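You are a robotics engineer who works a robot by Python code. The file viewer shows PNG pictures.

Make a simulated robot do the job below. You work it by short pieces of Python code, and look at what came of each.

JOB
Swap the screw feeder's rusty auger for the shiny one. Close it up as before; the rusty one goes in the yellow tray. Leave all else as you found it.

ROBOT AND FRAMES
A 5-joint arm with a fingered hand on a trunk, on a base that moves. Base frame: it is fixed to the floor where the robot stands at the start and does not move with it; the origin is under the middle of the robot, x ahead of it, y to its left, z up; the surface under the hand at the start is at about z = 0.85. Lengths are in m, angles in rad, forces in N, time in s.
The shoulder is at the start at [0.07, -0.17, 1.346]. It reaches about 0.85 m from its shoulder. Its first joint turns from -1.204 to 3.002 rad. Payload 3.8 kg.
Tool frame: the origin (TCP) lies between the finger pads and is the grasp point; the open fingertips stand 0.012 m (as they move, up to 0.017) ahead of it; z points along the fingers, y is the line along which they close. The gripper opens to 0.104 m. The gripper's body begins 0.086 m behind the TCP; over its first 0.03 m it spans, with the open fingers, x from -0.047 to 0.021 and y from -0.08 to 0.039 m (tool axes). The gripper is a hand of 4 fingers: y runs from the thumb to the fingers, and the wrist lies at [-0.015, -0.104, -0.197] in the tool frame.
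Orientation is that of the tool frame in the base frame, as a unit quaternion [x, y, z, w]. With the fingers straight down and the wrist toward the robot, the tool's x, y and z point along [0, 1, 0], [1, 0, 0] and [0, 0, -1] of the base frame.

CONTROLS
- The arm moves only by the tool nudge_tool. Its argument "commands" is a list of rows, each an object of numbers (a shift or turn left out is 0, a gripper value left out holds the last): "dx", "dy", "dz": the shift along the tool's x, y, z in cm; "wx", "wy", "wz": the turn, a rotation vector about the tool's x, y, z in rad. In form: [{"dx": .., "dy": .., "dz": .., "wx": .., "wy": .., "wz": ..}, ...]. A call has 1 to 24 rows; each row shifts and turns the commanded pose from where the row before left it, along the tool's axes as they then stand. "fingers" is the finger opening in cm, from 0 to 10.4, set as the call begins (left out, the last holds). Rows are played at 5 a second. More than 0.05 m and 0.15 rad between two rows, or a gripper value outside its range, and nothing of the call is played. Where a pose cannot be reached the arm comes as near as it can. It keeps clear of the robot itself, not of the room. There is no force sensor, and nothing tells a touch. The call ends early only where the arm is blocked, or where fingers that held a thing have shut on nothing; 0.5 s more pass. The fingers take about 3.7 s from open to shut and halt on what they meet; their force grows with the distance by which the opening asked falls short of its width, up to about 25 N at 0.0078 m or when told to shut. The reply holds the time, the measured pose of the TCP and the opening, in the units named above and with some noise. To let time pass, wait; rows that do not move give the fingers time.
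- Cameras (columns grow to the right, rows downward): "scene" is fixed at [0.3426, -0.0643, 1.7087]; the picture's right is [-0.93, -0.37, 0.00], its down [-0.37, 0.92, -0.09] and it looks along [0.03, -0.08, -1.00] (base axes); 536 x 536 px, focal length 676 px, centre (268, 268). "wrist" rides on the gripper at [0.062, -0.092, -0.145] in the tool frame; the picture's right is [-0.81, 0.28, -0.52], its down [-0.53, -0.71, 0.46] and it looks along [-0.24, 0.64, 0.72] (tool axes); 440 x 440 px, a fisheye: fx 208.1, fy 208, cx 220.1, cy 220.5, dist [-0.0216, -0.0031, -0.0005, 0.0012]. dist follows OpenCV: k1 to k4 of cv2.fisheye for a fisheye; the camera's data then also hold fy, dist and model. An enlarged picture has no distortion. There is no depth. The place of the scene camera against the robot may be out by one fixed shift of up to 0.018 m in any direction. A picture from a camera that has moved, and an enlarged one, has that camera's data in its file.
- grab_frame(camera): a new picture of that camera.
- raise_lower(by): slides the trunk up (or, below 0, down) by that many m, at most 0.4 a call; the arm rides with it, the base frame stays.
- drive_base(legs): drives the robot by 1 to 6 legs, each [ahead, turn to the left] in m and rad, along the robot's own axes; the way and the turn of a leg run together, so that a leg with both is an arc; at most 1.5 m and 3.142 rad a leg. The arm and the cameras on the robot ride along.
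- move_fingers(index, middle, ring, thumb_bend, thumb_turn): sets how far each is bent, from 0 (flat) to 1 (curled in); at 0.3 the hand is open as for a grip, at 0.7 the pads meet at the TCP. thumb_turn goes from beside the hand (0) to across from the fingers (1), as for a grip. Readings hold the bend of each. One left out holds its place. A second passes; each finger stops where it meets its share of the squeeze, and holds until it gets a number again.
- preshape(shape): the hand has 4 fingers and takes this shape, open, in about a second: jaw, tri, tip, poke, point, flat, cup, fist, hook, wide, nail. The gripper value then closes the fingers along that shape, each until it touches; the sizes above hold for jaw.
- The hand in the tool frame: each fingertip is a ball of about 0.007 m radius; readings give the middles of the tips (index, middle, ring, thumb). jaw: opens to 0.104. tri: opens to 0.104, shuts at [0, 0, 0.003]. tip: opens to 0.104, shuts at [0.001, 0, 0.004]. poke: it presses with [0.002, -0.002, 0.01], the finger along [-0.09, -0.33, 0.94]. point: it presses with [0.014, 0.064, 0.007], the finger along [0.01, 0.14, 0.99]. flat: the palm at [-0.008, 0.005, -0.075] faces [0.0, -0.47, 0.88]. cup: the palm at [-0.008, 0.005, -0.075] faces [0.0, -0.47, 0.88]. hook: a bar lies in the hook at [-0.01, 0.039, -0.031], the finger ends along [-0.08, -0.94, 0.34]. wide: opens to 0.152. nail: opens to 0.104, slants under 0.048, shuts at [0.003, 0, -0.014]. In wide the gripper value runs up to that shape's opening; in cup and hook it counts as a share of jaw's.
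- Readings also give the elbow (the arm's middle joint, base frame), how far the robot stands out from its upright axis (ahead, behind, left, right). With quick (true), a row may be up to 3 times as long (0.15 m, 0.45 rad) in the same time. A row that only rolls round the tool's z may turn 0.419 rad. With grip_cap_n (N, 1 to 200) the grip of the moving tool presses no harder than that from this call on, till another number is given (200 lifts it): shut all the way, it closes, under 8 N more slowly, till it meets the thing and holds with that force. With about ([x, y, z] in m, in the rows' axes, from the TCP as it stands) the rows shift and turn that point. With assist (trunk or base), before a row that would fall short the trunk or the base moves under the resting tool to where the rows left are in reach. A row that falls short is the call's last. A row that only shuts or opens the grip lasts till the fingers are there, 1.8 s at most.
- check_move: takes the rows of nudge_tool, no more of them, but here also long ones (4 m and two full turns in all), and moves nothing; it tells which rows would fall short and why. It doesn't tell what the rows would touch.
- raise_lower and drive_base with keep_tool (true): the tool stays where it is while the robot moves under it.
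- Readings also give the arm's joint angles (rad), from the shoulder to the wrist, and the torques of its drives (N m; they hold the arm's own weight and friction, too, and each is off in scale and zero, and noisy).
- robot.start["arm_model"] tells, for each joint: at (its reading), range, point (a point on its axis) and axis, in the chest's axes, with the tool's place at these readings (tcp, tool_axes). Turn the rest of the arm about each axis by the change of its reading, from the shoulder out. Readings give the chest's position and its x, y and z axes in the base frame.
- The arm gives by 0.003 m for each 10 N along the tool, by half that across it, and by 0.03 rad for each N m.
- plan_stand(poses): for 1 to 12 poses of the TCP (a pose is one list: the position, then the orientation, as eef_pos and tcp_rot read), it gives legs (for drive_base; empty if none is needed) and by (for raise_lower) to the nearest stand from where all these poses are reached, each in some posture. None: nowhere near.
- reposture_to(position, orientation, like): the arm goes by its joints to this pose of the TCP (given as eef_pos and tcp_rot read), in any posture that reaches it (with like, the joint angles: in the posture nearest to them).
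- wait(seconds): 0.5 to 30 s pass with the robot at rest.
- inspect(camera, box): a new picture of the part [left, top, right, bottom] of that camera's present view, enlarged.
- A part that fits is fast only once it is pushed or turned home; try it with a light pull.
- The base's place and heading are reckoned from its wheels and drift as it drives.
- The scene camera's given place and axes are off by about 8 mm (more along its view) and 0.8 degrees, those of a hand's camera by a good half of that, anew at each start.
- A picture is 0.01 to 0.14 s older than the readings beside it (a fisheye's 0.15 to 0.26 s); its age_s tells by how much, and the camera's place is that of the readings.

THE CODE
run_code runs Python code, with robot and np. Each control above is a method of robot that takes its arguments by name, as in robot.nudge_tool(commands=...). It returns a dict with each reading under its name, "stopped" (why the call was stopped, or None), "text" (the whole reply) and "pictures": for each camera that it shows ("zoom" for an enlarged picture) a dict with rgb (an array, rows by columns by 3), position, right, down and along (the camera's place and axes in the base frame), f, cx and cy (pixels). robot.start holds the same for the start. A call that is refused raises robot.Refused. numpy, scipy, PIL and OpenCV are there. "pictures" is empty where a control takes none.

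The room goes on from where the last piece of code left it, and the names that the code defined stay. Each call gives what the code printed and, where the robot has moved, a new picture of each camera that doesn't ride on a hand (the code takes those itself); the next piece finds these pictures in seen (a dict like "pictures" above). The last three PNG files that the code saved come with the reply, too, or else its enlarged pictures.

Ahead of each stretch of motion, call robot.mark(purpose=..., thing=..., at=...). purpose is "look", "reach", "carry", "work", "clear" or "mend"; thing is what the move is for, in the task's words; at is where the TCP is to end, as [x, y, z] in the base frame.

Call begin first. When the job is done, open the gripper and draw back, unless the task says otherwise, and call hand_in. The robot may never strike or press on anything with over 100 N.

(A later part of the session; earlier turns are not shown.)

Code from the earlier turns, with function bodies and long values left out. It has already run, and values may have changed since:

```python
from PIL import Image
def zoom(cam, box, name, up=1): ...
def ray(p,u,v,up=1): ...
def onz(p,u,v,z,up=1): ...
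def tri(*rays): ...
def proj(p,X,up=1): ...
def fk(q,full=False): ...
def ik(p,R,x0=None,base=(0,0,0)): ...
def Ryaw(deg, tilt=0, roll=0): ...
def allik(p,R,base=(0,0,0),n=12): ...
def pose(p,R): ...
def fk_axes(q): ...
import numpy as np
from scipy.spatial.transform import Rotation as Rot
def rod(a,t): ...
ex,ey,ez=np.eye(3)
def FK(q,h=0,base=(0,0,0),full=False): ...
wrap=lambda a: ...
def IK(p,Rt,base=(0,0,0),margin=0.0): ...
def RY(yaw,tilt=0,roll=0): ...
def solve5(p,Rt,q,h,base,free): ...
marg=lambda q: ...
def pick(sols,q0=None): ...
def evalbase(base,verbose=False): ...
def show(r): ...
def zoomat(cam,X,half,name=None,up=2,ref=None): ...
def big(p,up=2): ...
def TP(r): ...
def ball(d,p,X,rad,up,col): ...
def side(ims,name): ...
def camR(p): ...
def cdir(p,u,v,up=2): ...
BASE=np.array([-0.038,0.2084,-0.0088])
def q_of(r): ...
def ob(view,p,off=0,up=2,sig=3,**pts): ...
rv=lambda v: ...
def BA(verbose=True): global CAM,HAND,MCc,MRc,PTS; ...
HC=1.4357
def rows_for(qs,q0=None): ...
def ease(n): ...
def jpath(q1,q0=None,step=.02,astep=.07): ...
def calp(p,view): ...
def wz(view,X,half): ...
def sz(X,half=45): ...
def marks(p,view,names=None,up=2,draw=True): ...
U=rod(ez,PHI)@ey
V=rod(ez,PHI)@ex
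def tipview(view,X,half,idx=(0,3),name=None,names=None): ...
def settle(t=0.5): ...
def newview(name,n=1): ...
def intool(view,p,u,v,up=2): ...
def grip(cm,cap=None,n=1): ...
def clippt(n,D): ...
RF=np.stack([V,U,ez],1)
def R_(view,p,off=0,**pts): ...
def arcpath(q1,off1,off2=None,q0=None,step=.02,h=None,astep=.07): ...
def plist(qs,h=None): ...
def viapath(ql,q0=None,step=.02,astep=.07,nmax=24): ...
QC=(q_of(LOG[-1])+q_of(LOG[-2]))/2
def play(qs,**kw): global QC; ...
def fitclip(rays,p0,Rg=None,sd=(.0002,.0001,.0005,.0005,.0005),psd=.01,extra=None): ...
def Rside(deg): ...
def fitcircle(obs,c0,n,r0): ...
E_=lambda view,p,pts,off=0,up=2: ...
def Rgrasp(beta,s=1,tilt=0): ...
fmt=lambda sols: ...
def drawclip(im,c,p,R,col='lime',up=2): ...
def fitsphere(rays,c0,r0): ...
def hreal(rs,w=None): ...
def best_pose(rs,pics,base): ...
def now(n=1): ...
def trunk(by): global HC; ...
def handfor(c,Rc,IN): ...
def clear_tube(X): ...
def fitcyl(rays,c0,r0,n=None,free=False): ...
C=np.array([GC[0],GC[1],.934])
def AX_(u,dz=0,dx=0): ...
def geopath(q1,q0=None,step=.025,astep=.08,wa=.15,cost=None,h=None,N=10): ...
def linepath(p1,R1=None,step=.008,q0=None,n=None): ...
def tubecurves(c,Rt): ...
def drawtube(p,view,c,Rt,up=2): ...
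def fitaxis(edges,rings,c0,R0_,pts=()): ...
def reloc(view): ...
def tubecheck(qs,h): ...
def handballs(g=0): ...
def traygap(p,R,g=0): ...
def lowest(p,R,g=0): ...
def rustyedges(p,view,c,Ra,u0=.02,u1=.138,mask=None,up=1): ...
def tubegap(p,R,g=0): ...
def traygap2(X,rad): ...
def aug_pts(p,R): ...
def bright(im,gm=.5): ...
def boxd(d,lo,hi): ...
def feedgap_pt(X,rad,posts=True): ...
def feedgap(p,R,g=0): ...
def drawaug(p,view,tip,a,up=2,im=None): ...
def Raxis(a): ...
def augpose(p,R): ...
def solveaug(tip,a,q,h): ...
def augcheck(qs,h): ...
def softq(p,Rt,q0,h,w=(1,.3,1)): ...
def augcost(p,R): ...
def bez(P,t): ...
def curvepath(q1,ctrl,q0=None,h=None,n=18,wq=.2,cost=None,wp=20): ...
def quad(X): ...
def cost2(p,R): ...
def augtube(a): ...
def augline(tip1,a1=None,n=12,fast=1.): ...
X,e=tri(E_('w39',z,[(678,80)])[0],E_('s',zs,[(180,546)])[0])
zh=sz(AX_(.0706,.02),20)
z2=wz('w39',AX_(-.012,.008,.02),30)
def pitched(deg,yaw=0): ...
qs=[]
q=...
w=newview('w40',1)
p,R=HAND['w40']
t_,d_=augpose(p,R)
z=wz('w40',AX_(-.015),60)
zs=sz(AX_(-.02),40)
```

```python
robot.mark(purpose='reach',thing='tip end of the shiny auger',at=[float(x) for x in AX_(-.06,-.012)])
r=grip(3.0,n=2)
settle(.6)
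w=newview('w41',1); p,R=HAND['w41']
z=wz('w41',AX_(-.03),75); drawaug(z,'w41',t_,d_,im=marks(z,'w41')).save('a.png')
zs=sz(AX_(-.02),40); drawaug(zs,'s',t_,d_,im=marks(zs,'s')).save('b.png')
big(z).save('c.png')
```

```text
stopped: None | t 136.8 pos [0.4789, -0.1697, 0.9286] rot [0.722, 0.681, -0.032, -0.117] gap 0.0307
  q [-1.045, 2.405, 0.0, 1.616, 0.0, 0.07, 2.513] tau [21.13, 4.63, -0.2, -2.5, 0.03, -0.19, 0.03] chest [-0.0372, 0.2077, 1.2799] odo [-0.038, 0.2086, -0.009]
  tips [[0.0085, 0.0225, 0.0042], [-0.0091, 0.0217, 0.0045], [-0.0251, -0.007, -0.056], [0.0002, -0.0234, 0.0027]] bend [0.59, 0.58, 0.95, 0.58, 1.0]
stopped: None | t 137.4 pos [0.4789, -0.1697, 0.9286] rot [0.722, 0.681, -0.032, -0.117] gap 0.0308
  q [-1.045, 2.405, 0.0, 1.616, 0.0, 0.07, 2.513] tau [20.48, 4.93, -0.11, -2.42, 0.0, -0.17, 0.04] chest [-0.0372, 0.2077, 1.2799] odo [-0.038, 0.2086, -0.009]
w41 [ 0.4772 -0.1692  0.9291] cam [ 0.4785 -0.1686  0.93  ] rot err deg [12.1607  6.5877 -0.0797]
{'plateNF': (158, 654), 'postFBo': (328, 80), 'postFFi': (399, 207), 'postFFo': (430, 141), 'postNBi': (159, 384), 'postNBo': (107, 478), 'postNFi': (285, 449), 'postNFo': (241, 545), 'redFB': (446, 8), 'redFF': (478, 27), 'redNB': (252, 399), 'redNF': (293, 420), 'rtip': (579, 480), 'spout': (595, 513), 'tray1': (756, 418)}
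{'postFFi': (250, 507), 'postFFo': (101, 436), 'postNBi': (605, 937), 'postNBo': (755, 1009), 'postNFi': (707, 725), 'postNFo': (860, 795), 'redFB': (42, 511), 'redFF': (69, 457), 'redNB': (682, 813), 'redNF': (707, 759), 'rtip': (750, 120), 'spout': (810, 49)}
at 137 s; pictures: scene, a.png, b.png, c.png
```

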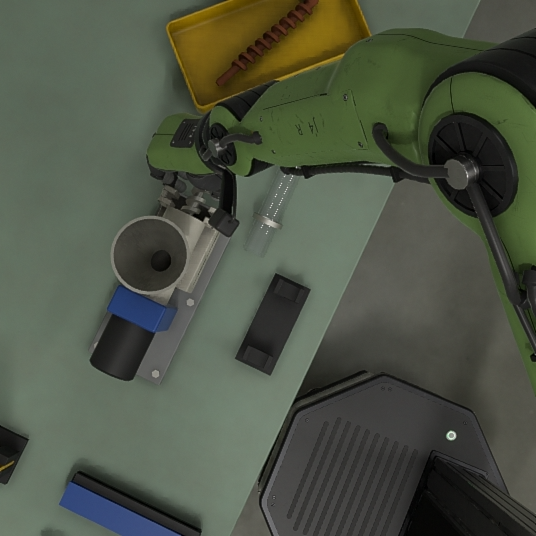

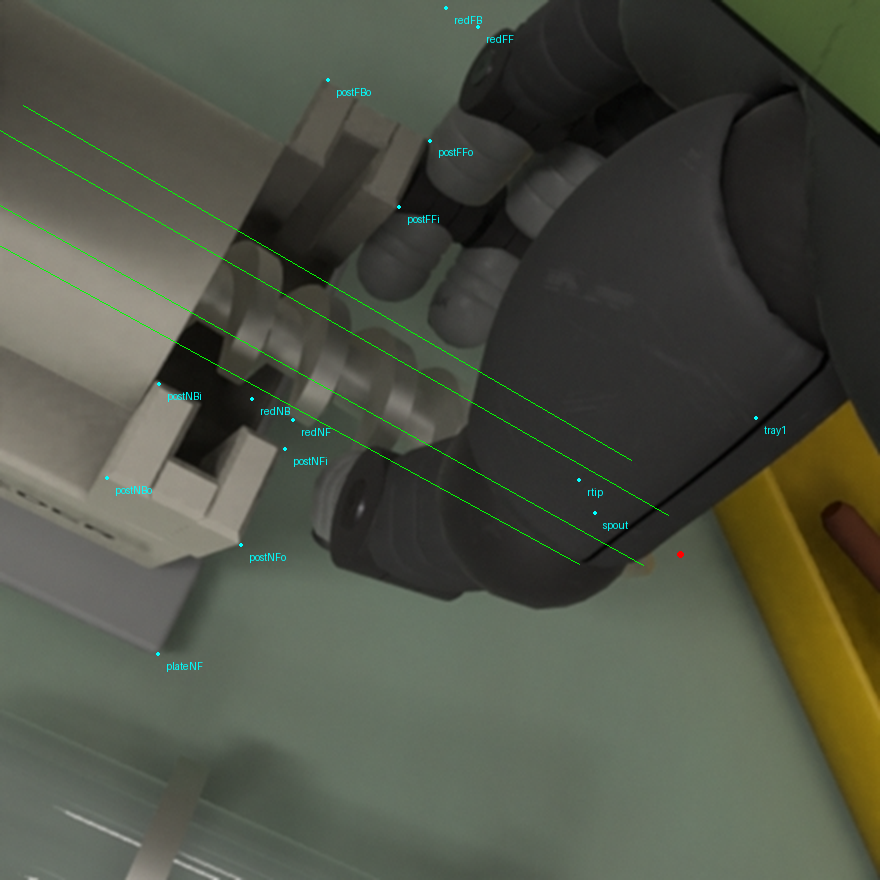

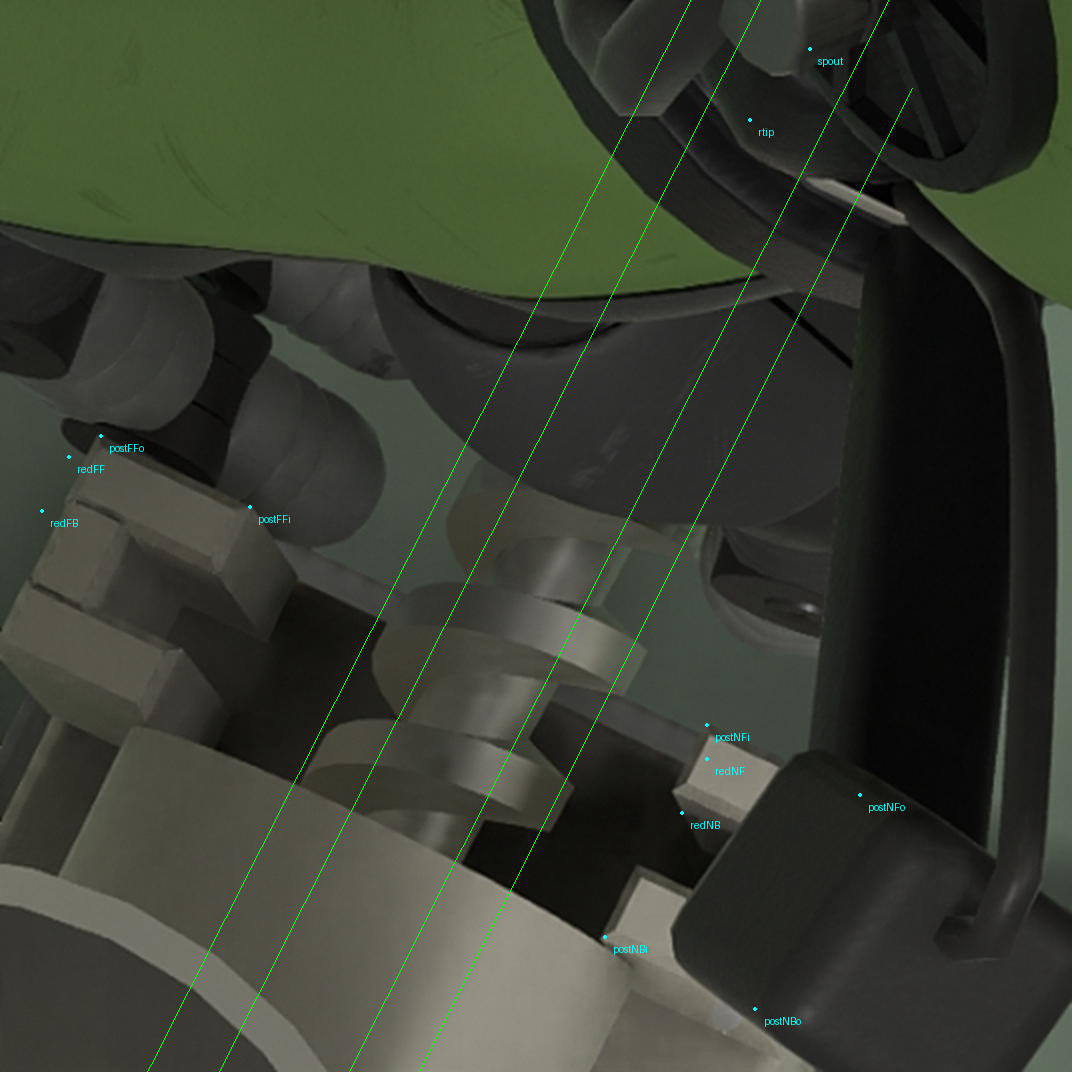

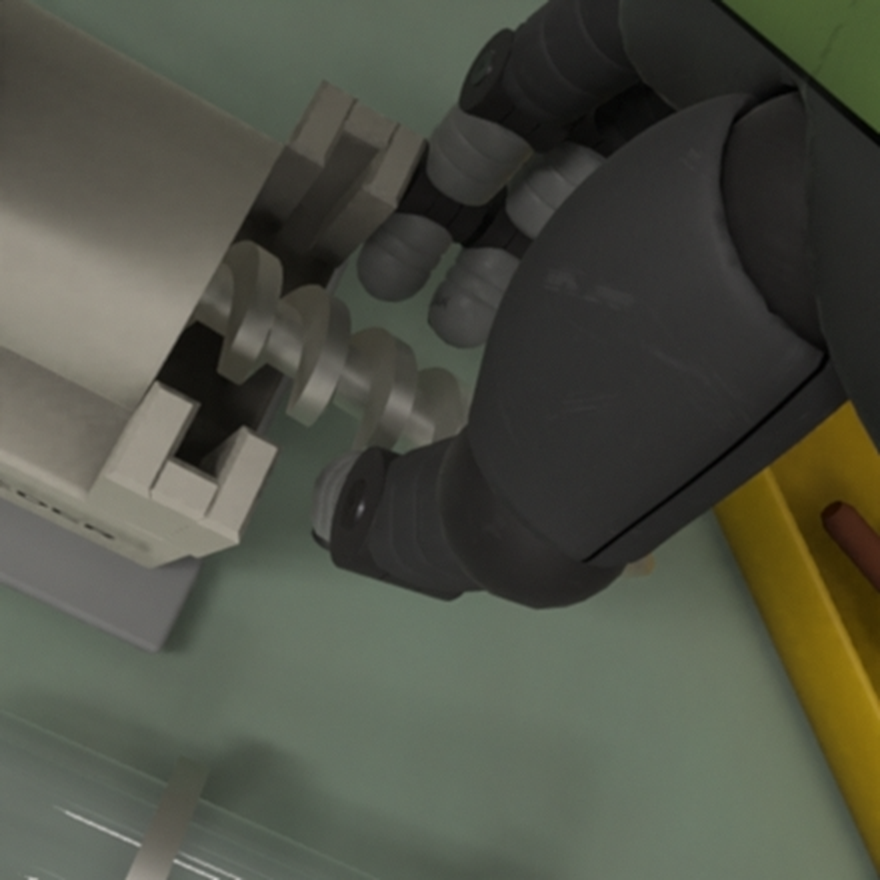

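```python
ob('w41',z,postFBo=(326,80),postFFo=(428,141),postFFi=(397,205),postNFi=(277,447),postNFo=(239,543),postNBi=(156,382),postNBo=(105,475))
reloc('w41'); p,R=HAND['w41']
z2=wz('w41',AX_(-.015,-.01),38); z3=wz('w41',AX_(-.085,-.02),25)
bright(big(z2),.7).save('a.png'); bright(big(z3),.7).save('b.png'); bright(big(zs),.6).save('c.png')
```

```text
reloc mm [-0.1169 -0.4648  0.279   0.0326  0.0011  0.2929]
at 137 s; pictures: a.png, b.png, c.png
```

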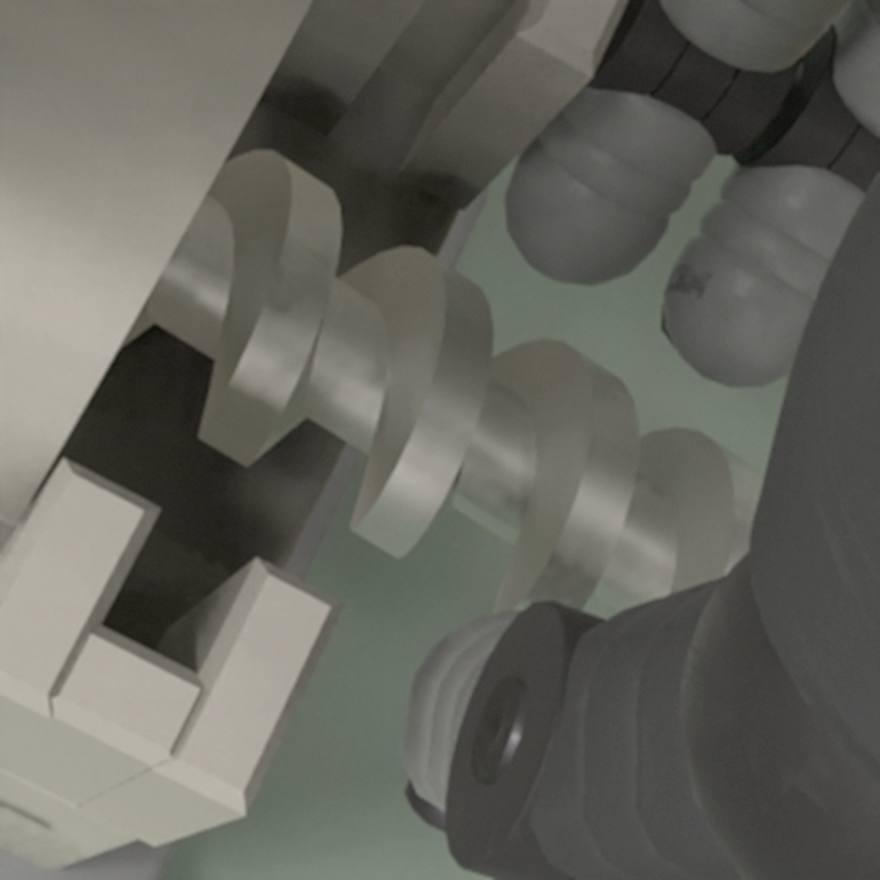

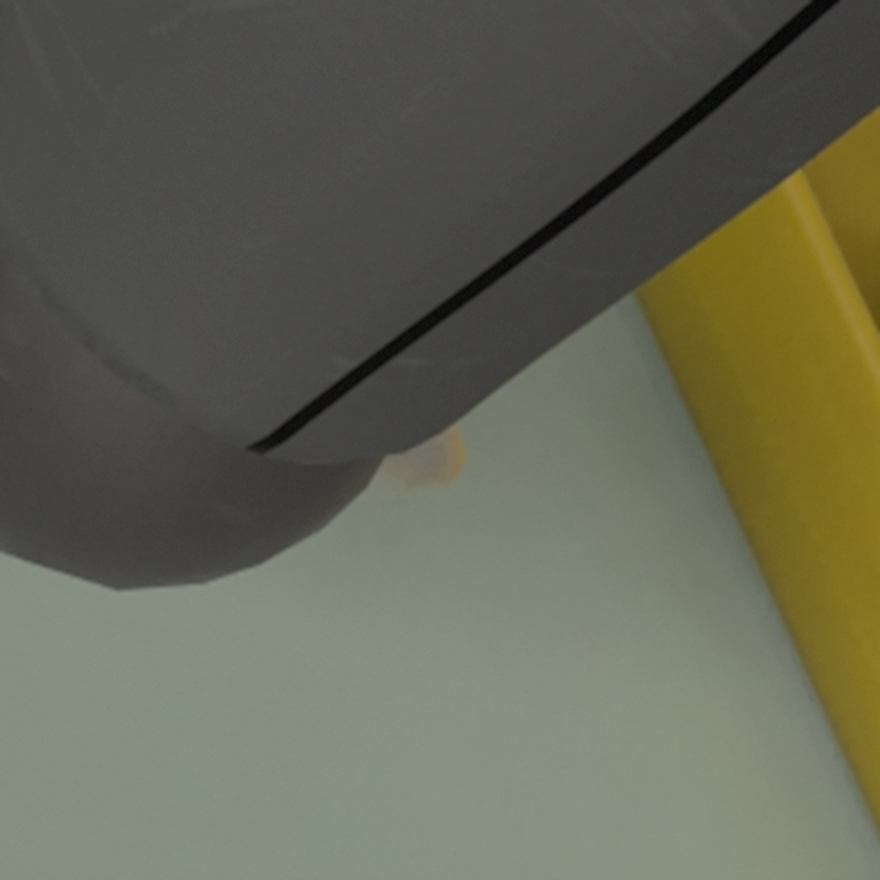

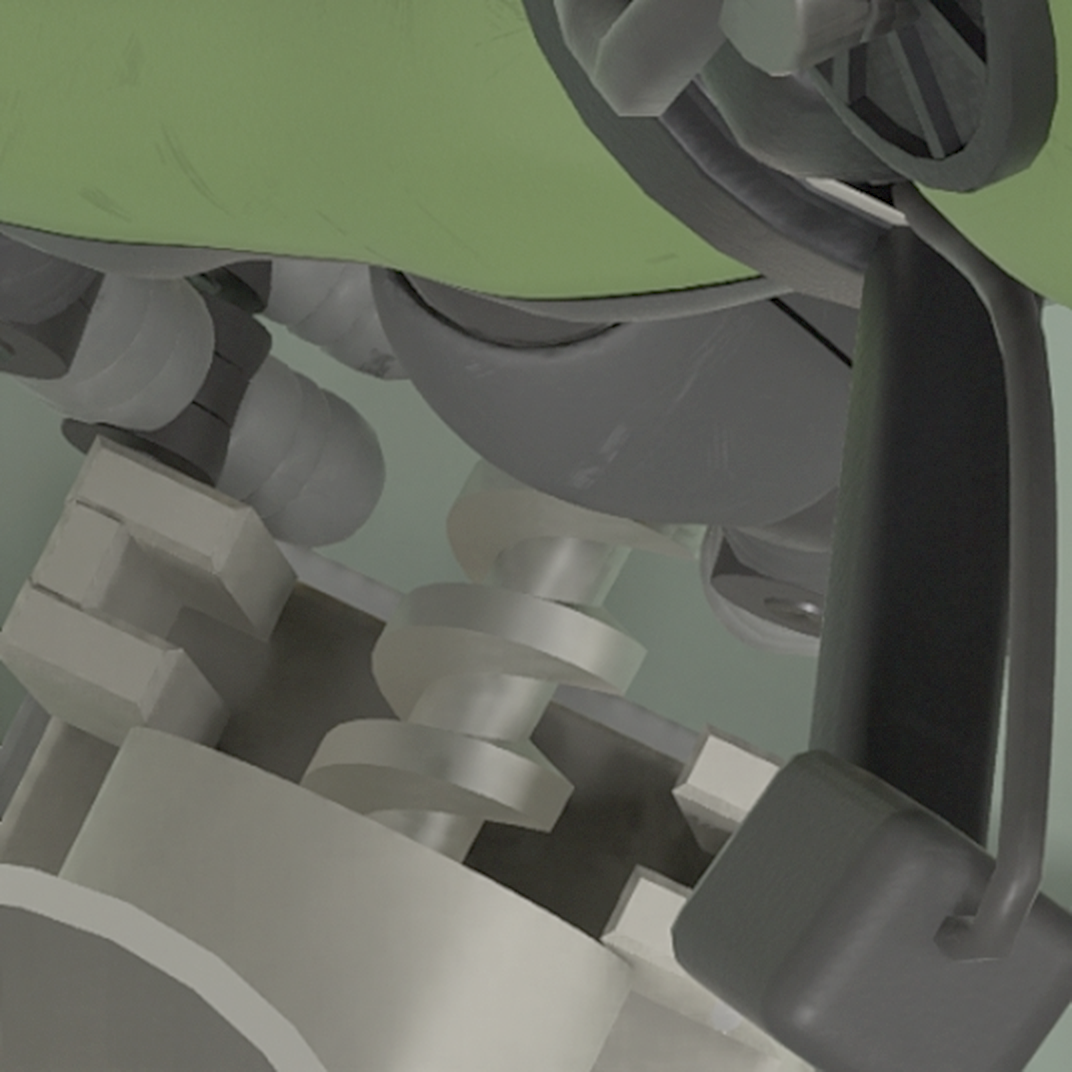

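```python
ed=[(E_('w41',z2,[(280,155),(325,183),(425,250),(472,282),(565,344),(615,377),(700,434),(199,438),(246,466),(352,528),(400,558)]),.0104),
    (E_('w41',z2,[(158,325),(212,358),(308,420),(365,455),(455,507),(510,542)]),.005),
    (E_('s',zs,[(305,775),(325,738),(378,640),(398,603),(452,508),(574,788),(551,829),(647,652),(623,694)]),.0102),
    (E_('s',zs,[(555,686),(531,735),(483,823),(463,861)]),.005)]
pt=[(E_('w41',z3,[(450,458)])[0],0)]
cb,Rb_=fitaxis(ed,[],t_-ez*.01,Raxis(pitched(10)),pt)
for s in (0,.03,.082,.101,.14,.173): print(s,RF.T@(cb+Rb_[:,1]*s-C))
drawaug(z2,'w41',cb,Rb_[:,1]).save('a.png'); drawaug(zs,'s',cb,Rb_[:,1]).save('b.png')
```

```text
c rel [-0.0011 -0.0904 -0.0238] +- [0.0011 0.0025 0.0042] yaw(+V) 0.59 pitch(rear up) 9.99 +- [0.86 2.46] 
 res [ 0.1  0.2  0.1  0.  -0.1 -0.1 -0.2  0.1  0.1 -0.   0.  -0.  -0.   0.2  0.2 -0.   0.1  0.3  0.3  0.3  0.3  0.1  0.3  0.2  0.3  0.2 -0.1  0.  -0.
  0.  -0.1 -0.2  0.1]
0 [-0.0011 -0.0904 -0.0238]
0.03 [-0.0008 -0.0608 -0.0186]
0.082 [-0.0003 -0.0096 -0.0096]
0.101 [-0.0001  0.0091 -0.0063]
0.14 [0.0003 0.0475 0.0004]
0.173 [0.0006 0.08   0.0062]
at 137 s; pictures: a.png, b.png
```

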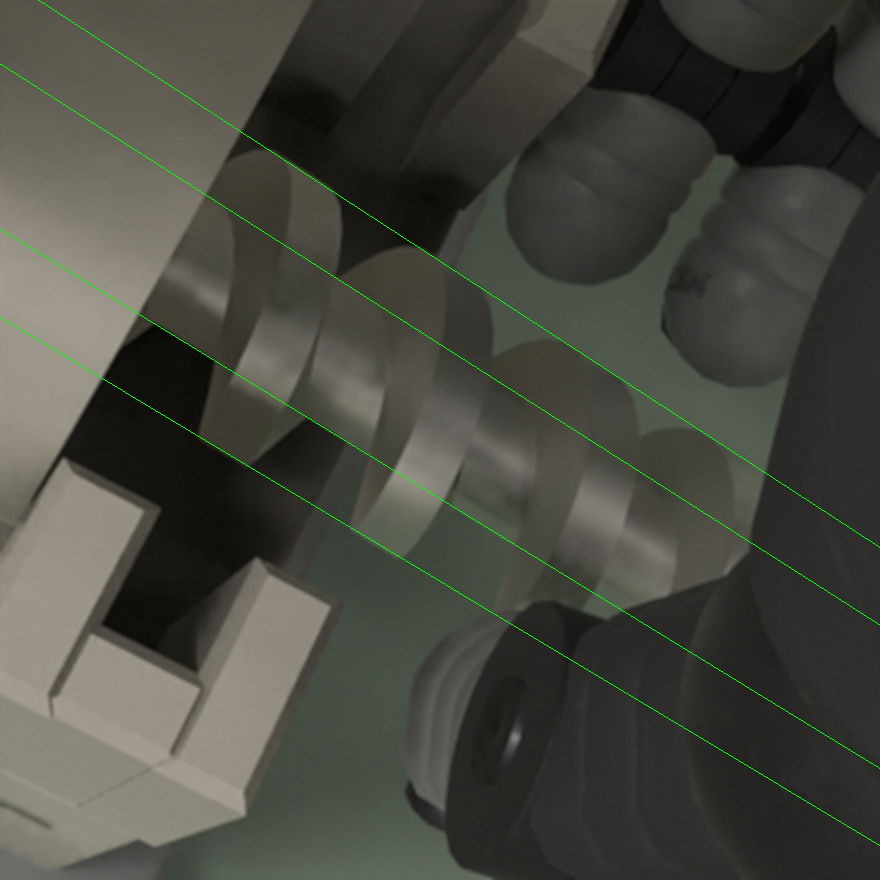

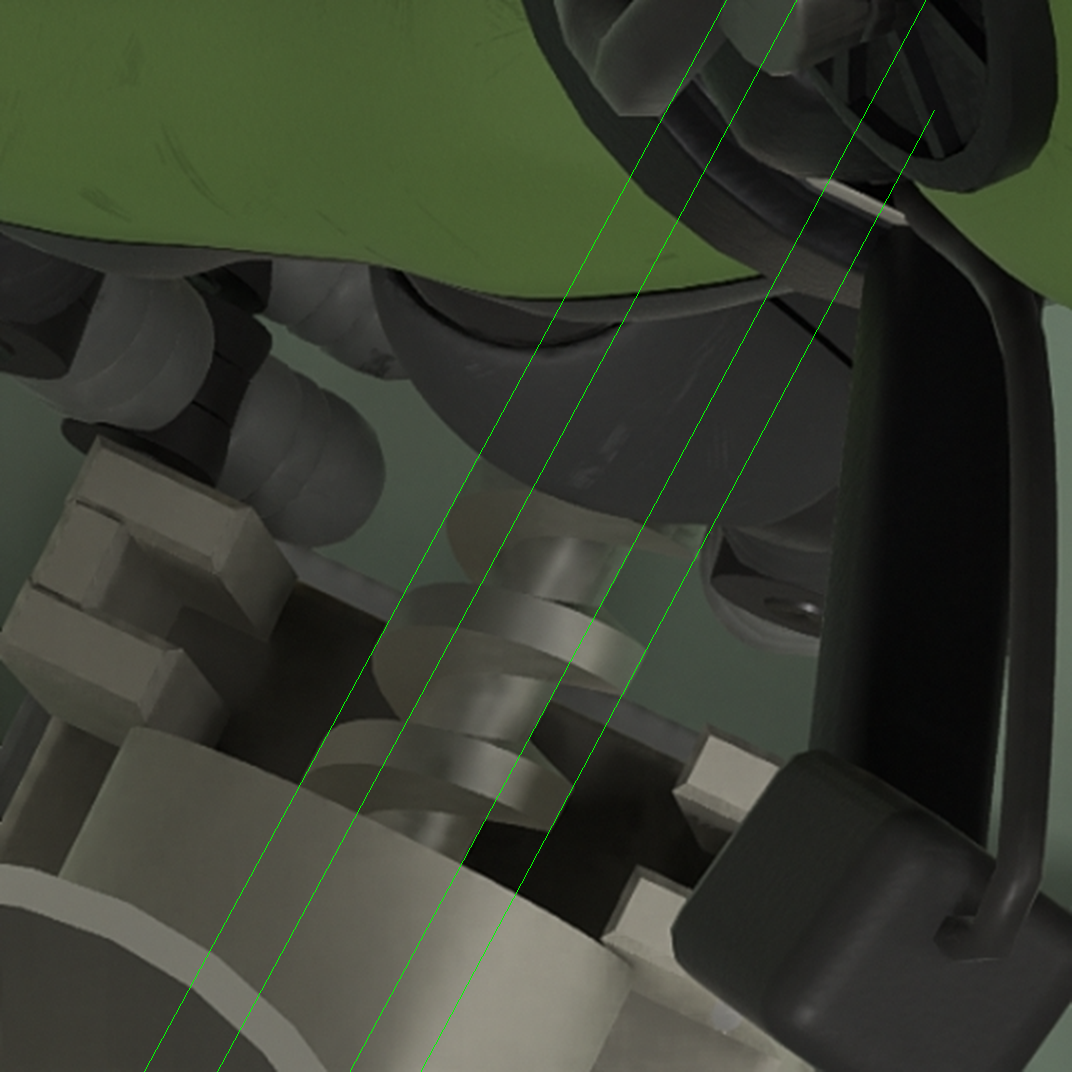

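```python
GP=np.array([0,-.001,.0039])
def solvegp(X,roll,q,h=None,yaw=0,gp=GP):
    h=HC if h is None else h; a=pitched(roll,yaw)
    for _ in range(6):
        p,R=FK(q,h,BASE); Rt=rv(np.cross(R[:,0],a))@R
        q,ang,e=solve5(X-Rt@gp,Rt,q,h,BASE,a)
    assert e<1e-5
    return q
p,R=HAND['w41']; pc,Rc=FK(QC,HC,BASE); print('err',RF.T@(p-pc))
def hcheck(qs,g=.014):
    for a in qs:
        p,R=FK(a,HC,BASE); print(RF.T@(p+R@GP-C),np.degrees(Rot.from_matrix(RY(0).T@R).as_rotvec()).round(1),'marg',round(marg(a),2),'feed',round(feedgap(p,R,g),4),'cam',round(feedgap_pt(p+R@[.062,-.101,-.151],.026),3))
for roll in (4,5,6):
    hcheck([solvegp(AX_(-.0608,-.0186,-.0008),roll,QC.copy())])
hcheck([solvegp(AX_(-.03,-.002,0),0,QC.copy())])
```

```text
err [ 0.0027 -0.0015  0.0004]
[-0.0008 -0.0608 -0.0186] [11.3  4.  -0.4] marg 0.07 feed 0.032 cam 0.062
[-0.0008 -0.0608 -0.0186] [13.3  5.  -0.6] marg 0.06 feed 0.032 cam 0.063
[-0.0008 -0.0608 -0.0186] [15.9  6.  -0.8] marg 0.04 feed 0.0319 cam 0.065
[ 0.    -0.03  -0.002] [ 2.2  0.  -0. ] marg 0.16 feed 0.0008 cam 0.059
at 137 s; pictures: none, as the robot has not moved
```

```python
qg=solvegp(AX_(-.0608+.0003,-.0186-.0006,-.0008-.002),4,QC.copy(),yaw=.5)
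qs=jpath(qg,step=.008); hcheck(qs,.03)
r=play(qs)
settle()
w=newview('w42',1); p,R=HAND['w42']; print('gp',RF.T@(p+R@GP-C))
z=tipview('w42',AX_(-.04,-.01),65,idx=(0,1,3),name='c.png'); drawaug(z,'w42',cb,Rb_[:,1],im=marks(z,'w42')).save('a.png')
zs=sz(AX_(-.035),40); bright(drawaug(zs,'s',cb,Rb_[:,1],im=marks(zs,'s')),.7).save('b.png')
```

```text
[-0.002  -0.0301 -0.0105] [12.2  6.3 -0. ] marg 0.1 feed 0.0016 cam 0.06
[-0.0019 -0.0381 -0.0128] [11.7  5.7 -0. ] marg 0.09 feed 0.0095 cam 0.059
[-0.0021 -0.0472 -0.0154] [11.2  5.1  0. ] marg 0.09 feed 0.0186 cam 0.06
[-0.0025 -0.0554 -0.0177] [10.8  4.4  0.1] marg 0.08 feed 0.0268 cam 0.061
[-0.0028 -0.0605 -0.0192] [10.5  4.   0.1] marg 0.08 feed 0.0319 cam 0.062
stopped: None | t 139.0 pos [0.4757, -0.203, 0.9185] rot [0.724, 0.682, -0.037, -0.093] gap 0.0308
  q [-1.07, 2.347, 0.0, 1.566, 0.0, 0.059, 2.431] tau [20.17, 6.05, 0.1, -2.52, 0.01, -0.24, 0.08] chest [-0.0372, 0.2077, 1.2799] odo [-0.038, 0.2086, -0.009]
  cmd [ 0.4716 -0.2031  0.9189] fk [ 0.4739 -0.2034  0.9211] dq [ 0.0012  0.0044 -0.0099  0.0144  0.0028] 
  tips [[0.0083, 0.022, 0.0036], [-0.0091, 0.0217, 0.0045], [-0.0251, -0.007, -0.056], [0.0002, -0.0234, 0.0027]] bend [0.59, 0.58, 0.95, 0.58, 1.0]
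stopped: None | t 139.5 pos [0.4759, -0.2029, 0.9186] rot [0.724, 0.682, -0.037, -0.093] gap 0.0308
  q [-1.07, 2.347, 0.0, 1.566, 0.0, 0.059, 2.433] tau [19.69, 6.04, 0.19, -2.59, -0.01, -0.17, 0.03] chest [-0.0372, 0.2077, 1.2799] odo [-0.038, 0.2086, -0.009]
w42 [ 0.4739 -0.2033  0.9191] cam [ 0.4762 -0.2032  0.9203] rot err deg [10.68    4.1864  0.0562]
gp [-0.0005 -0.0606 -0.0191]
{'plateNF': (79, 725), 'postFFi': (382, 100), 'postFFo': (431, 21), 'postNBi': (22, 301), 'postNFi': (199, 395), 'postNFo': (127, 516), 'redNB': (77, 243), 'redNF': (138, 275), 'rtip': (621, 474), 'spout': (648, 527)}
tips [[ 0.4954 -0.1959  0.9121]
 [ 0.4938 -0.2131  0.91  ]
 [ 0.4505 -0.2016  0.9208]]
{'plateNF': (79, 725), 'postFFi': (382, 100), 'postFFo': (431, 21), 'postNBi': (22, 301), 'postNFi': (199, 395), 'postNFo': (127, 516), 'redNB': (77, 243), 'redNF': (138, 275), 'rtip': (621, 474), 'spout': (648, 527)}
{'postFFi': (170, 668), 'postFFo': (21, 596), 'postNFi': (627, 886), 'postNFo': (780, 956), 'redNB': (601, 974), 'redNF': (627, 920), 'rtip': (670, 281), 'spout': (730, 210)}
at 139 s; pictures: scene, c.png, a.png, b.png
```

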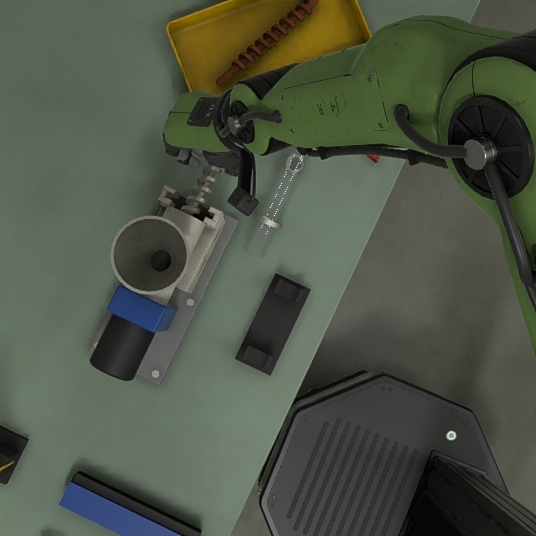

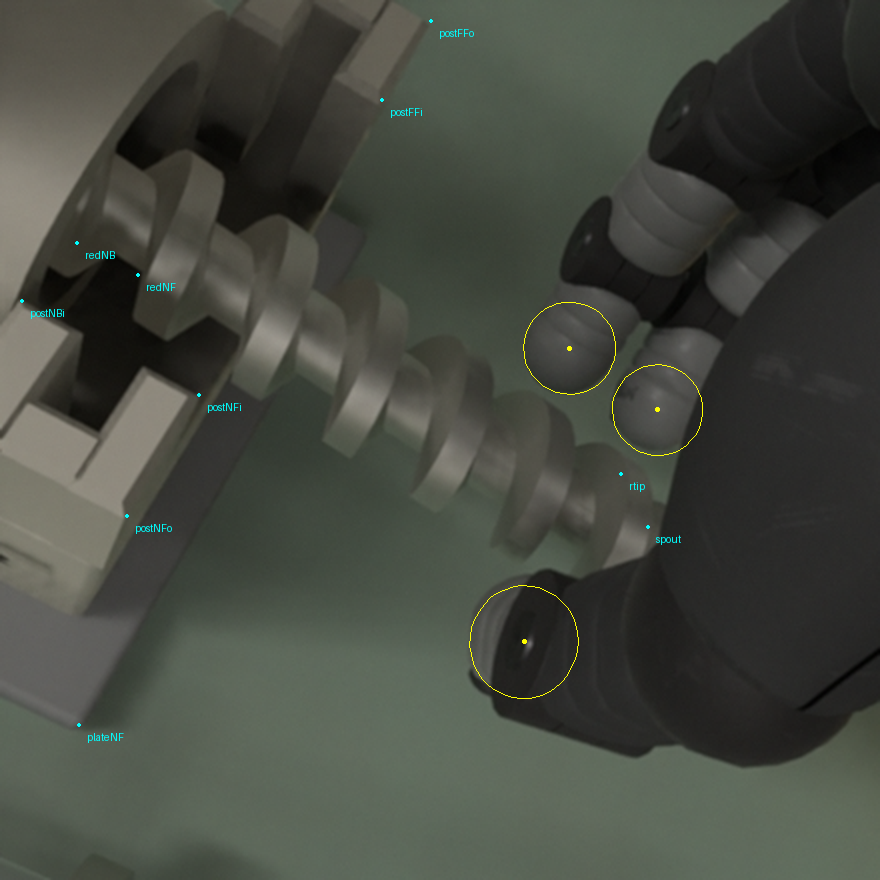

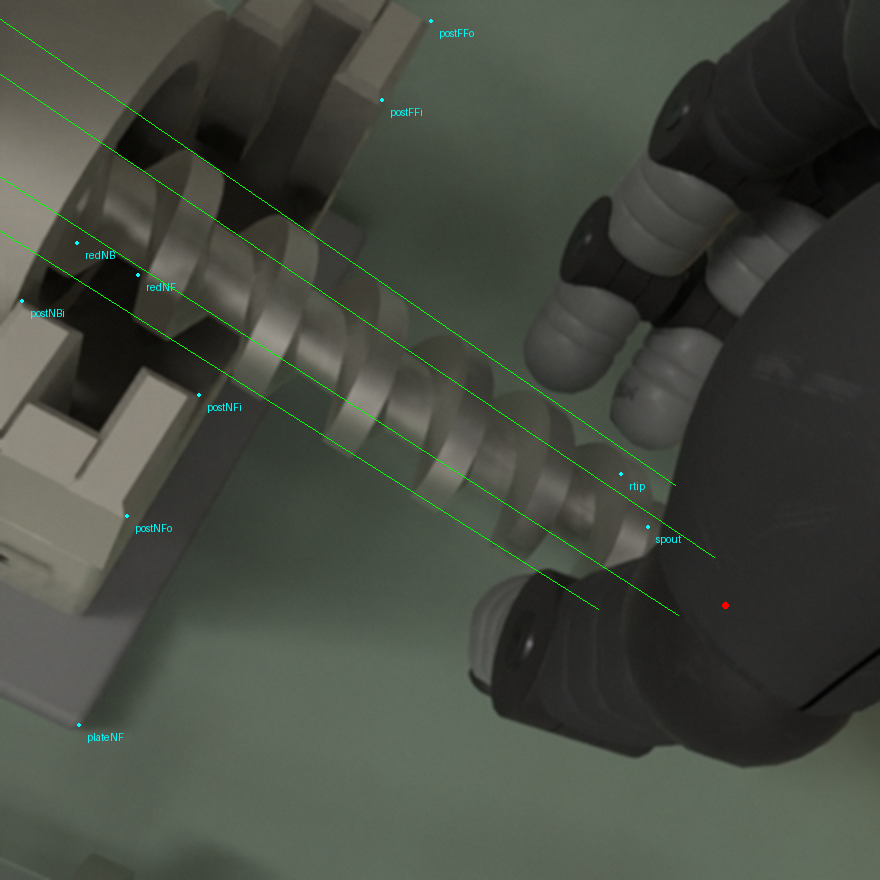

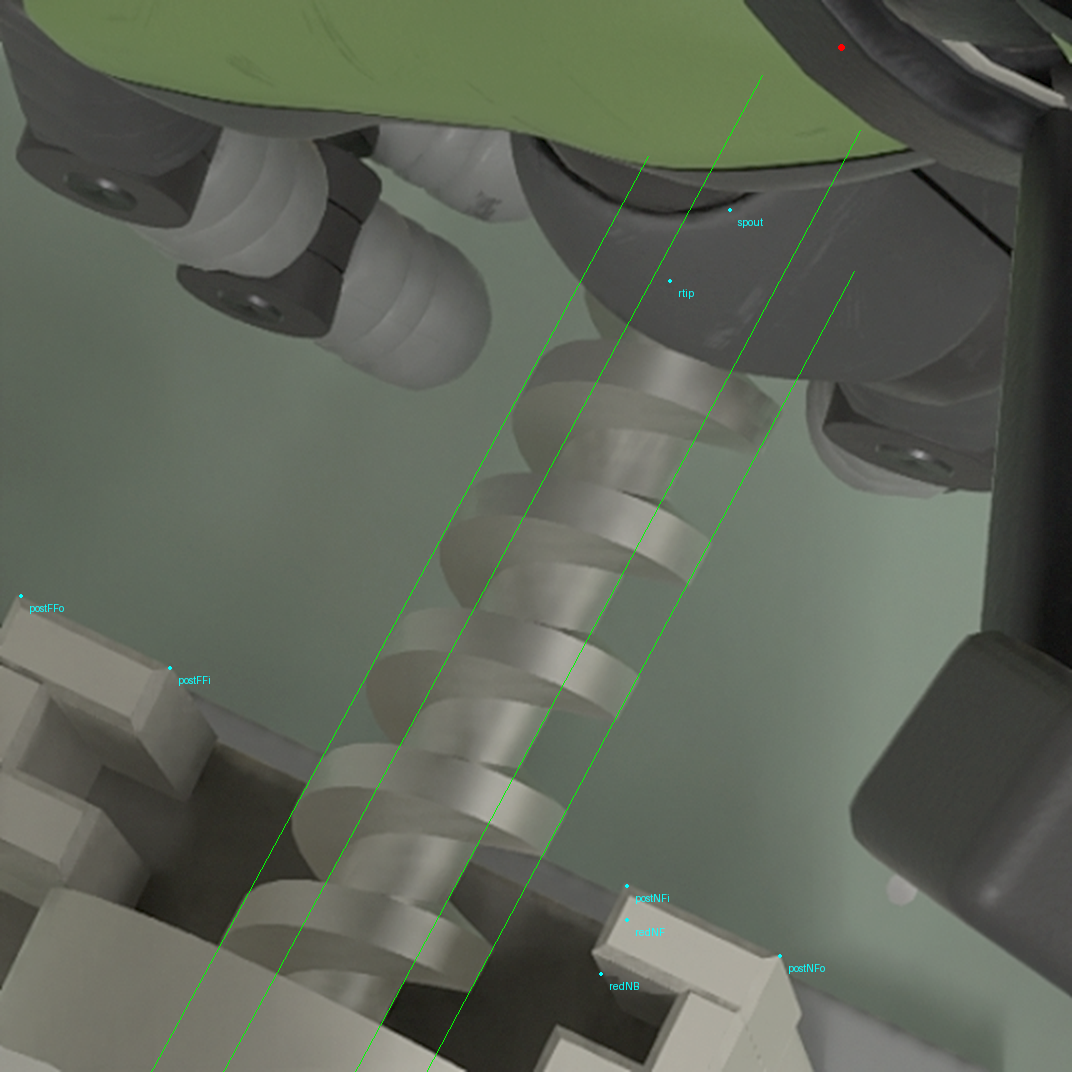

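```python
ob('w42',z,postFFo=(427,19),postFFi=(379,98),postNFi=(193,393),postNFo=(124,513),postNBi=(20,299),plateNF=(77,727))
reloc('w42'); p,R=HAND['w42']
ed2=ed[:2]+[(E_('w42',z,[(193,151),(220,170),(285,216),(313,236),(372,280),(400,298),(456,337),(484,356),(533,393),(607,445),(135,320),(165,340),(231,382),(260,400),(322,441),(350,457),(411,496),(437,513),(492,545),(521,560)]),.0104),
 (E_('s',zs,[(223,935),(243,898),(297,800),(318,762),(372,665),(392,630),(446,535),(468,495),(518,402),(494,950),(472,991),(566,814),(544,855),(638,678),(617,718),(710,545),(689,583),(782,410),(761,449)]),.0103)]
cb,Rb_=fitaxis(ed2,[],cb,Rb_,pt)
for s in (0,.03,.082,.101,.14,.173): print(s,RF.T@(cb+Rb_[:,1]*s-C))
print('axis in tool',R.T@(cb+Rb_[:,1]*.03-p))
```

```text
reloc mm [ 0.0383 -0.3919 -0.1226  0.203  -0.3286 -0.1092]
c rel [-0.0011 -0.0914 -0.0258] +- [0.0004 0.001  0.0015] yaw(+V) 0.54 pitch(rear up) 11.03 +- [0.35 1.04] 
 res [ 0.1  0.2  0.2  0.1  0.1  0.1  0.   0.1  0.  -0.1 -0.1 -0.  -0.   0.1  0.1 -0.2 -0.1  0.1  0.1  0.1  0.  -0.3 -0.1 -0.   0.  -0.3 -0.3  0.2  0.3
  0.3  0.2  0.4  0.2  0.2  0.3 -0.1 -0.5  0.3  0.3  0.3  0.3  0.2  0.1 -0.  -0.   0.   0.2  0.2  0.1  0.1  0.1  0.1  0.1  0.1  0.1  0.1 -0.2 -0.7
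  0.3]
0 [-0.0011 -0.0914 -0.0258]
0.03 [-0.0008 -0.0619 -0.0201]
0.082 [-0.0003 -0.0109 -0.0101]
0.101 [-0.0002  0.0078 -0.0065]
0.14 [0.0002 0.046  0.001 ]
0.173 [0.0005 0.0784 0.0073]
axis in tool [-0.0011 -0.0012  0.0048]
at 139 s; pictures: none, as the robot has not moved
```

```python
r=grip(0,18,n=3)
settle()
w=newview('w43',1); p,R=HAND['w43']; print('gp',RF.T@(p+R@GP-C))
BOXG=[150,170,290,310]
G0=zoom('wrist',BOXG,'a.png',2)
drawaug(G0,'w43',cb,Rb_[:,1]).save('b.png')
```

```text
stopped: None | t 141.8 pos [0.4759, -0.2032, 0.9181] rot [0.724, 0.682, -0.037, -0.093] gap 0.013
  q [-1.072, 2.349, 0.0, 1.564, 0.0, 0.059, 2.433] tau [20.59, 5.49, -0.07, -2.7, -0.03, -0.19, 0.1] chest [-0.0371, 0.2076, 1.2799] odo [-0.038, 0.2086, -0.009]
  tips [[0.0094, 0.0128, 0.0042], [-0.0092, 0.0131, 0.0028], [-0.0254, -0.0061, -0.0641], [-0.0002, -0.0162, 0.0027]] bend [0.65, 0.66, 1.0, 0.63, 1.0]
stopped: None | t 142.3 pos [0.4759, -0.2032, 0.9181] rot [0.724, 0.682, -0.037, -0.093] gap 0.0129
  q [-1.072, 2.349, 0.0, 1.564, 0.0, 0.059, 2.433] tau [20.59, 5.55, -0.11, -2.48, -0.02, -0.2, 0.08] chest [-0.0371, 0.2076, 1.2799] odo [-0.038, 0.2086, -0.009]
w43 [ 0.4742 -0.2036  0.9186] cam [ 0.4763 -0.2036  0.9198] rot err deg [10.7097  4.0529  0.008 ]
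gp [-0.0002 -0.0608 -0.0195]
at 142 s; pictures: scene, a.png, b.png
```

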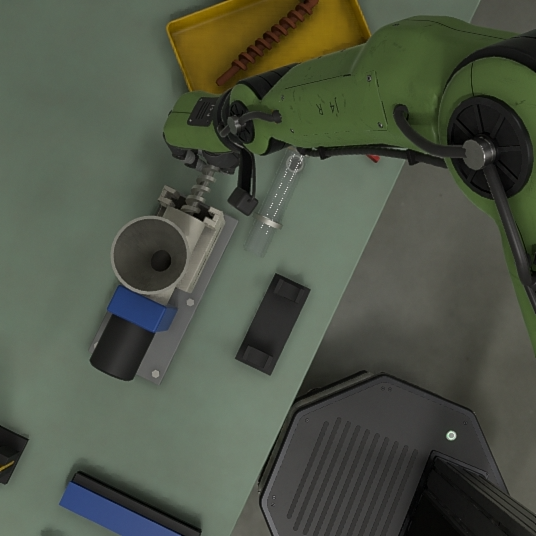

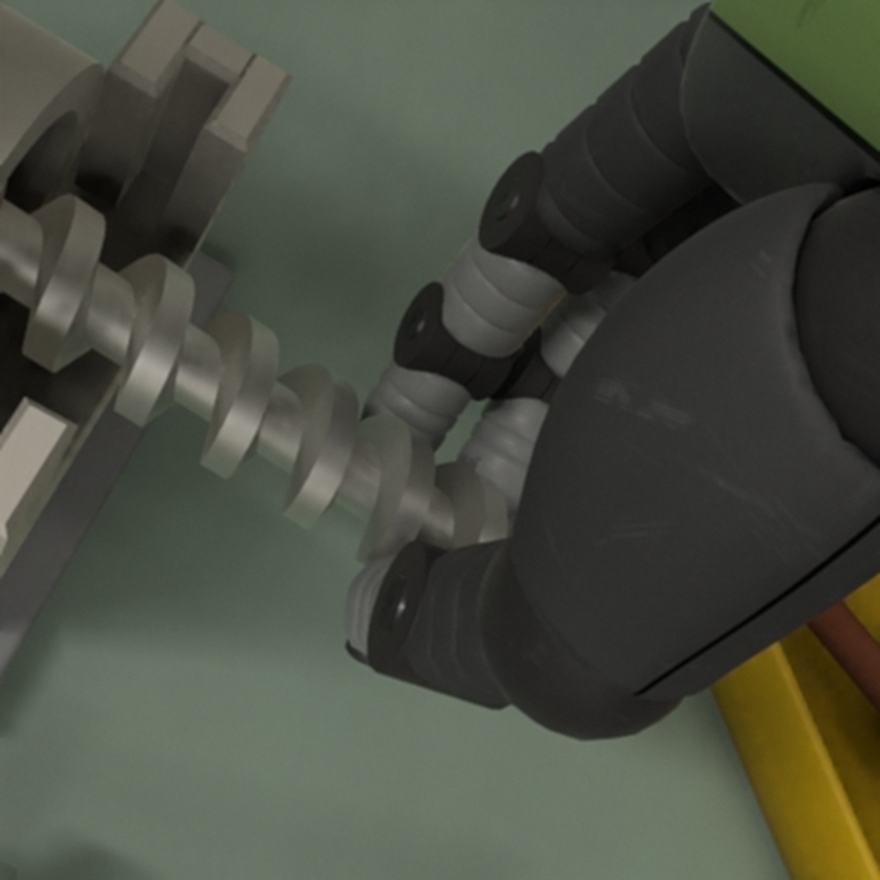

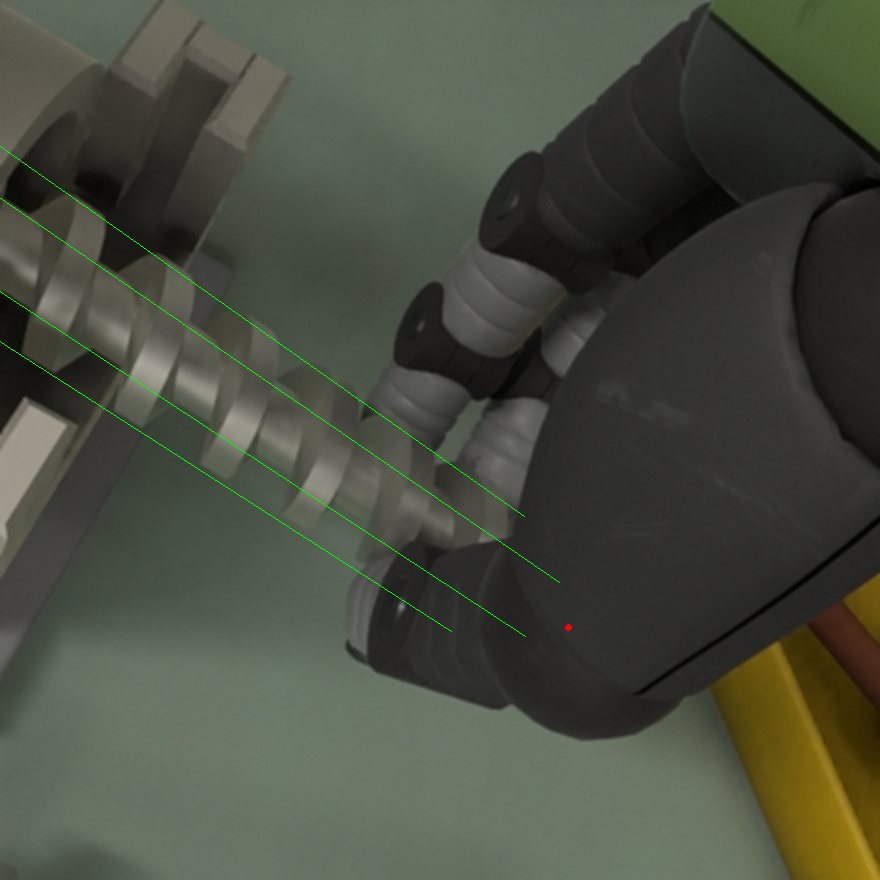

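```python
robot.mark(purpose='work',thing='push the shiny auger home',at=[float(x) for x in AX_(-.030,.003)])
GP2=np.array([0,-.0006,.0043]); OFF=np.array([-.0025,.0015,-.0002])
def gpath(L):
    q=QC.copy(); out=[]
    for u,dz,roll in L:
        q=solvegp(AX_(u+OFF[1],dz+OFF[2],OFF[0]),roll,q,yaw=.2,gp=GP2); out.append(q)
    return out
qs=gpath([(-.062,-.017,3),(-.0618,-.014,2.3),(-.0605,-.012,2),(-.058,-.011,2),(-.055,-.0102,1.8),(-.052,-.009,1.5),(-.049,-.0075,1.2),(-.047,-.0065,1)])
hcheck(qs)
r=play(qs)
settle()
w=newview('w44',1); p,R=HAND['w44']; print('gp',RF.T@(p+R@GP2-C))
G1=zoom('wrist',BOXG,'a.png',2)
Image.blend(big(G0),big(G1),.5).save('b.png')
zs=sz(AX_(-.03),40); bright(drawaug(zs,'s',AX_(-.077,-.008),pitched(2),im=marks(zs,'s')),.7).save('c.png')
```

```text
[-0.0028 -0.0605 -0.0167] [ 8.4  3.  -0. ] marg 0.1 feed 0.0317 cam 0.063
[-0.0029 -0.0603 -0.0138] [6.6 2.3 0.1] marg 0.12 feed 0.0314 cam 0.064
[-0.0029 -0.059  -0.0118] [5.6 2.  0.1] marg 0.13 feed 0.0302 cam 0.065
[-0.0029 -0.0565 -0.0108] [5.4 2.  0.1] marg 0.13 feed 0.0277 cam 0.065
[-0.0029 -0.0535 -0.01  ] [5.  1.8 0.1] marg 0.14 feed 0.0246 cam 0.064
[-0.0029 -0.0505 -0.0088] [4.4 1.5 0.1] marg 0.14 feed 0.0216 cam 0.063
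[-0.0029 -0.0475 -0.0073] [3.8 1.2 0.2] marg 0.15 feed 0.0186 cam 0.063
[-0.0029 -0.0455 -0.0063] [3.4 1.  0.2] marg 0.15 feed 0.0165 cam 0.063
stopped: None | t 144.3 pos [0.4761, -0.19, 0.9307] rot [0.732, 0.681, -0.016, -0.027] gap 0.0129
  q [-1.007, 2.32, 0.0, 1.737, 0.0, -0.199, 2.379] tau [19.84, 6.32, -0.13, -1.67, -0.02, 0.04, 0.13] chest [-0.0373, 0.2066, 1.2838] odo [-0.038, 0.2086, -0.009]
  cmd [ 0.472  -0.1879  0.9321] fk [ 0.475  -0.1893  0.9313] dq [-0.0091  0.0126 -0.0116  0.0002  0.0161] 
  tips [[0.0091, 0.0127, 0.0056], [-0.0092, 0.0131, 0.0028], [-0.0246, -0.0046, -0.0657], [-0.0002, -0.0162, 0.0027]] bend [0.65, 0.66, 1.0, 0.63, 1.0]
stopped: None | t 144.8 pos [0.4759, -0.1899, 0.931] rot [0.73, 0.682, -0.015, -0.027] gap 0.0129
  q [-1.005, 2.318, 0.0, 1.738, 0.0, -0.197, 2.377] tau [19.67, 6.19, 0.06, -1.79, -0.04, -0.07, 0.15] chest [-0.0373, 0.2067, 1.2838] odo [-0.038, 0.2086, -0.009]
w44 [ 0.4747 -0.1891  0.9318] cam [ 0.4775 -0.1891  0.9314] rot err deg [3.4061 0.8363 0.5277]
gp [ 0.0003 -0.0465 -0.007 ]
{'plateNF': (1025, 1029), 'postFFi': (197, 614), 'postFFo': (47, 543), 'postNBi': (552, 1044), 'postNFi': (653, 832), 'postNFo': (807, 903), 'redFF': (15, 564), 'redNB': (628, 920), 'redNF': (654, 866), 'rtip': (697, 228), 'spout': (757, 156)}
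at 145 s; pictures: scene, a.png, b.png, c.png
```

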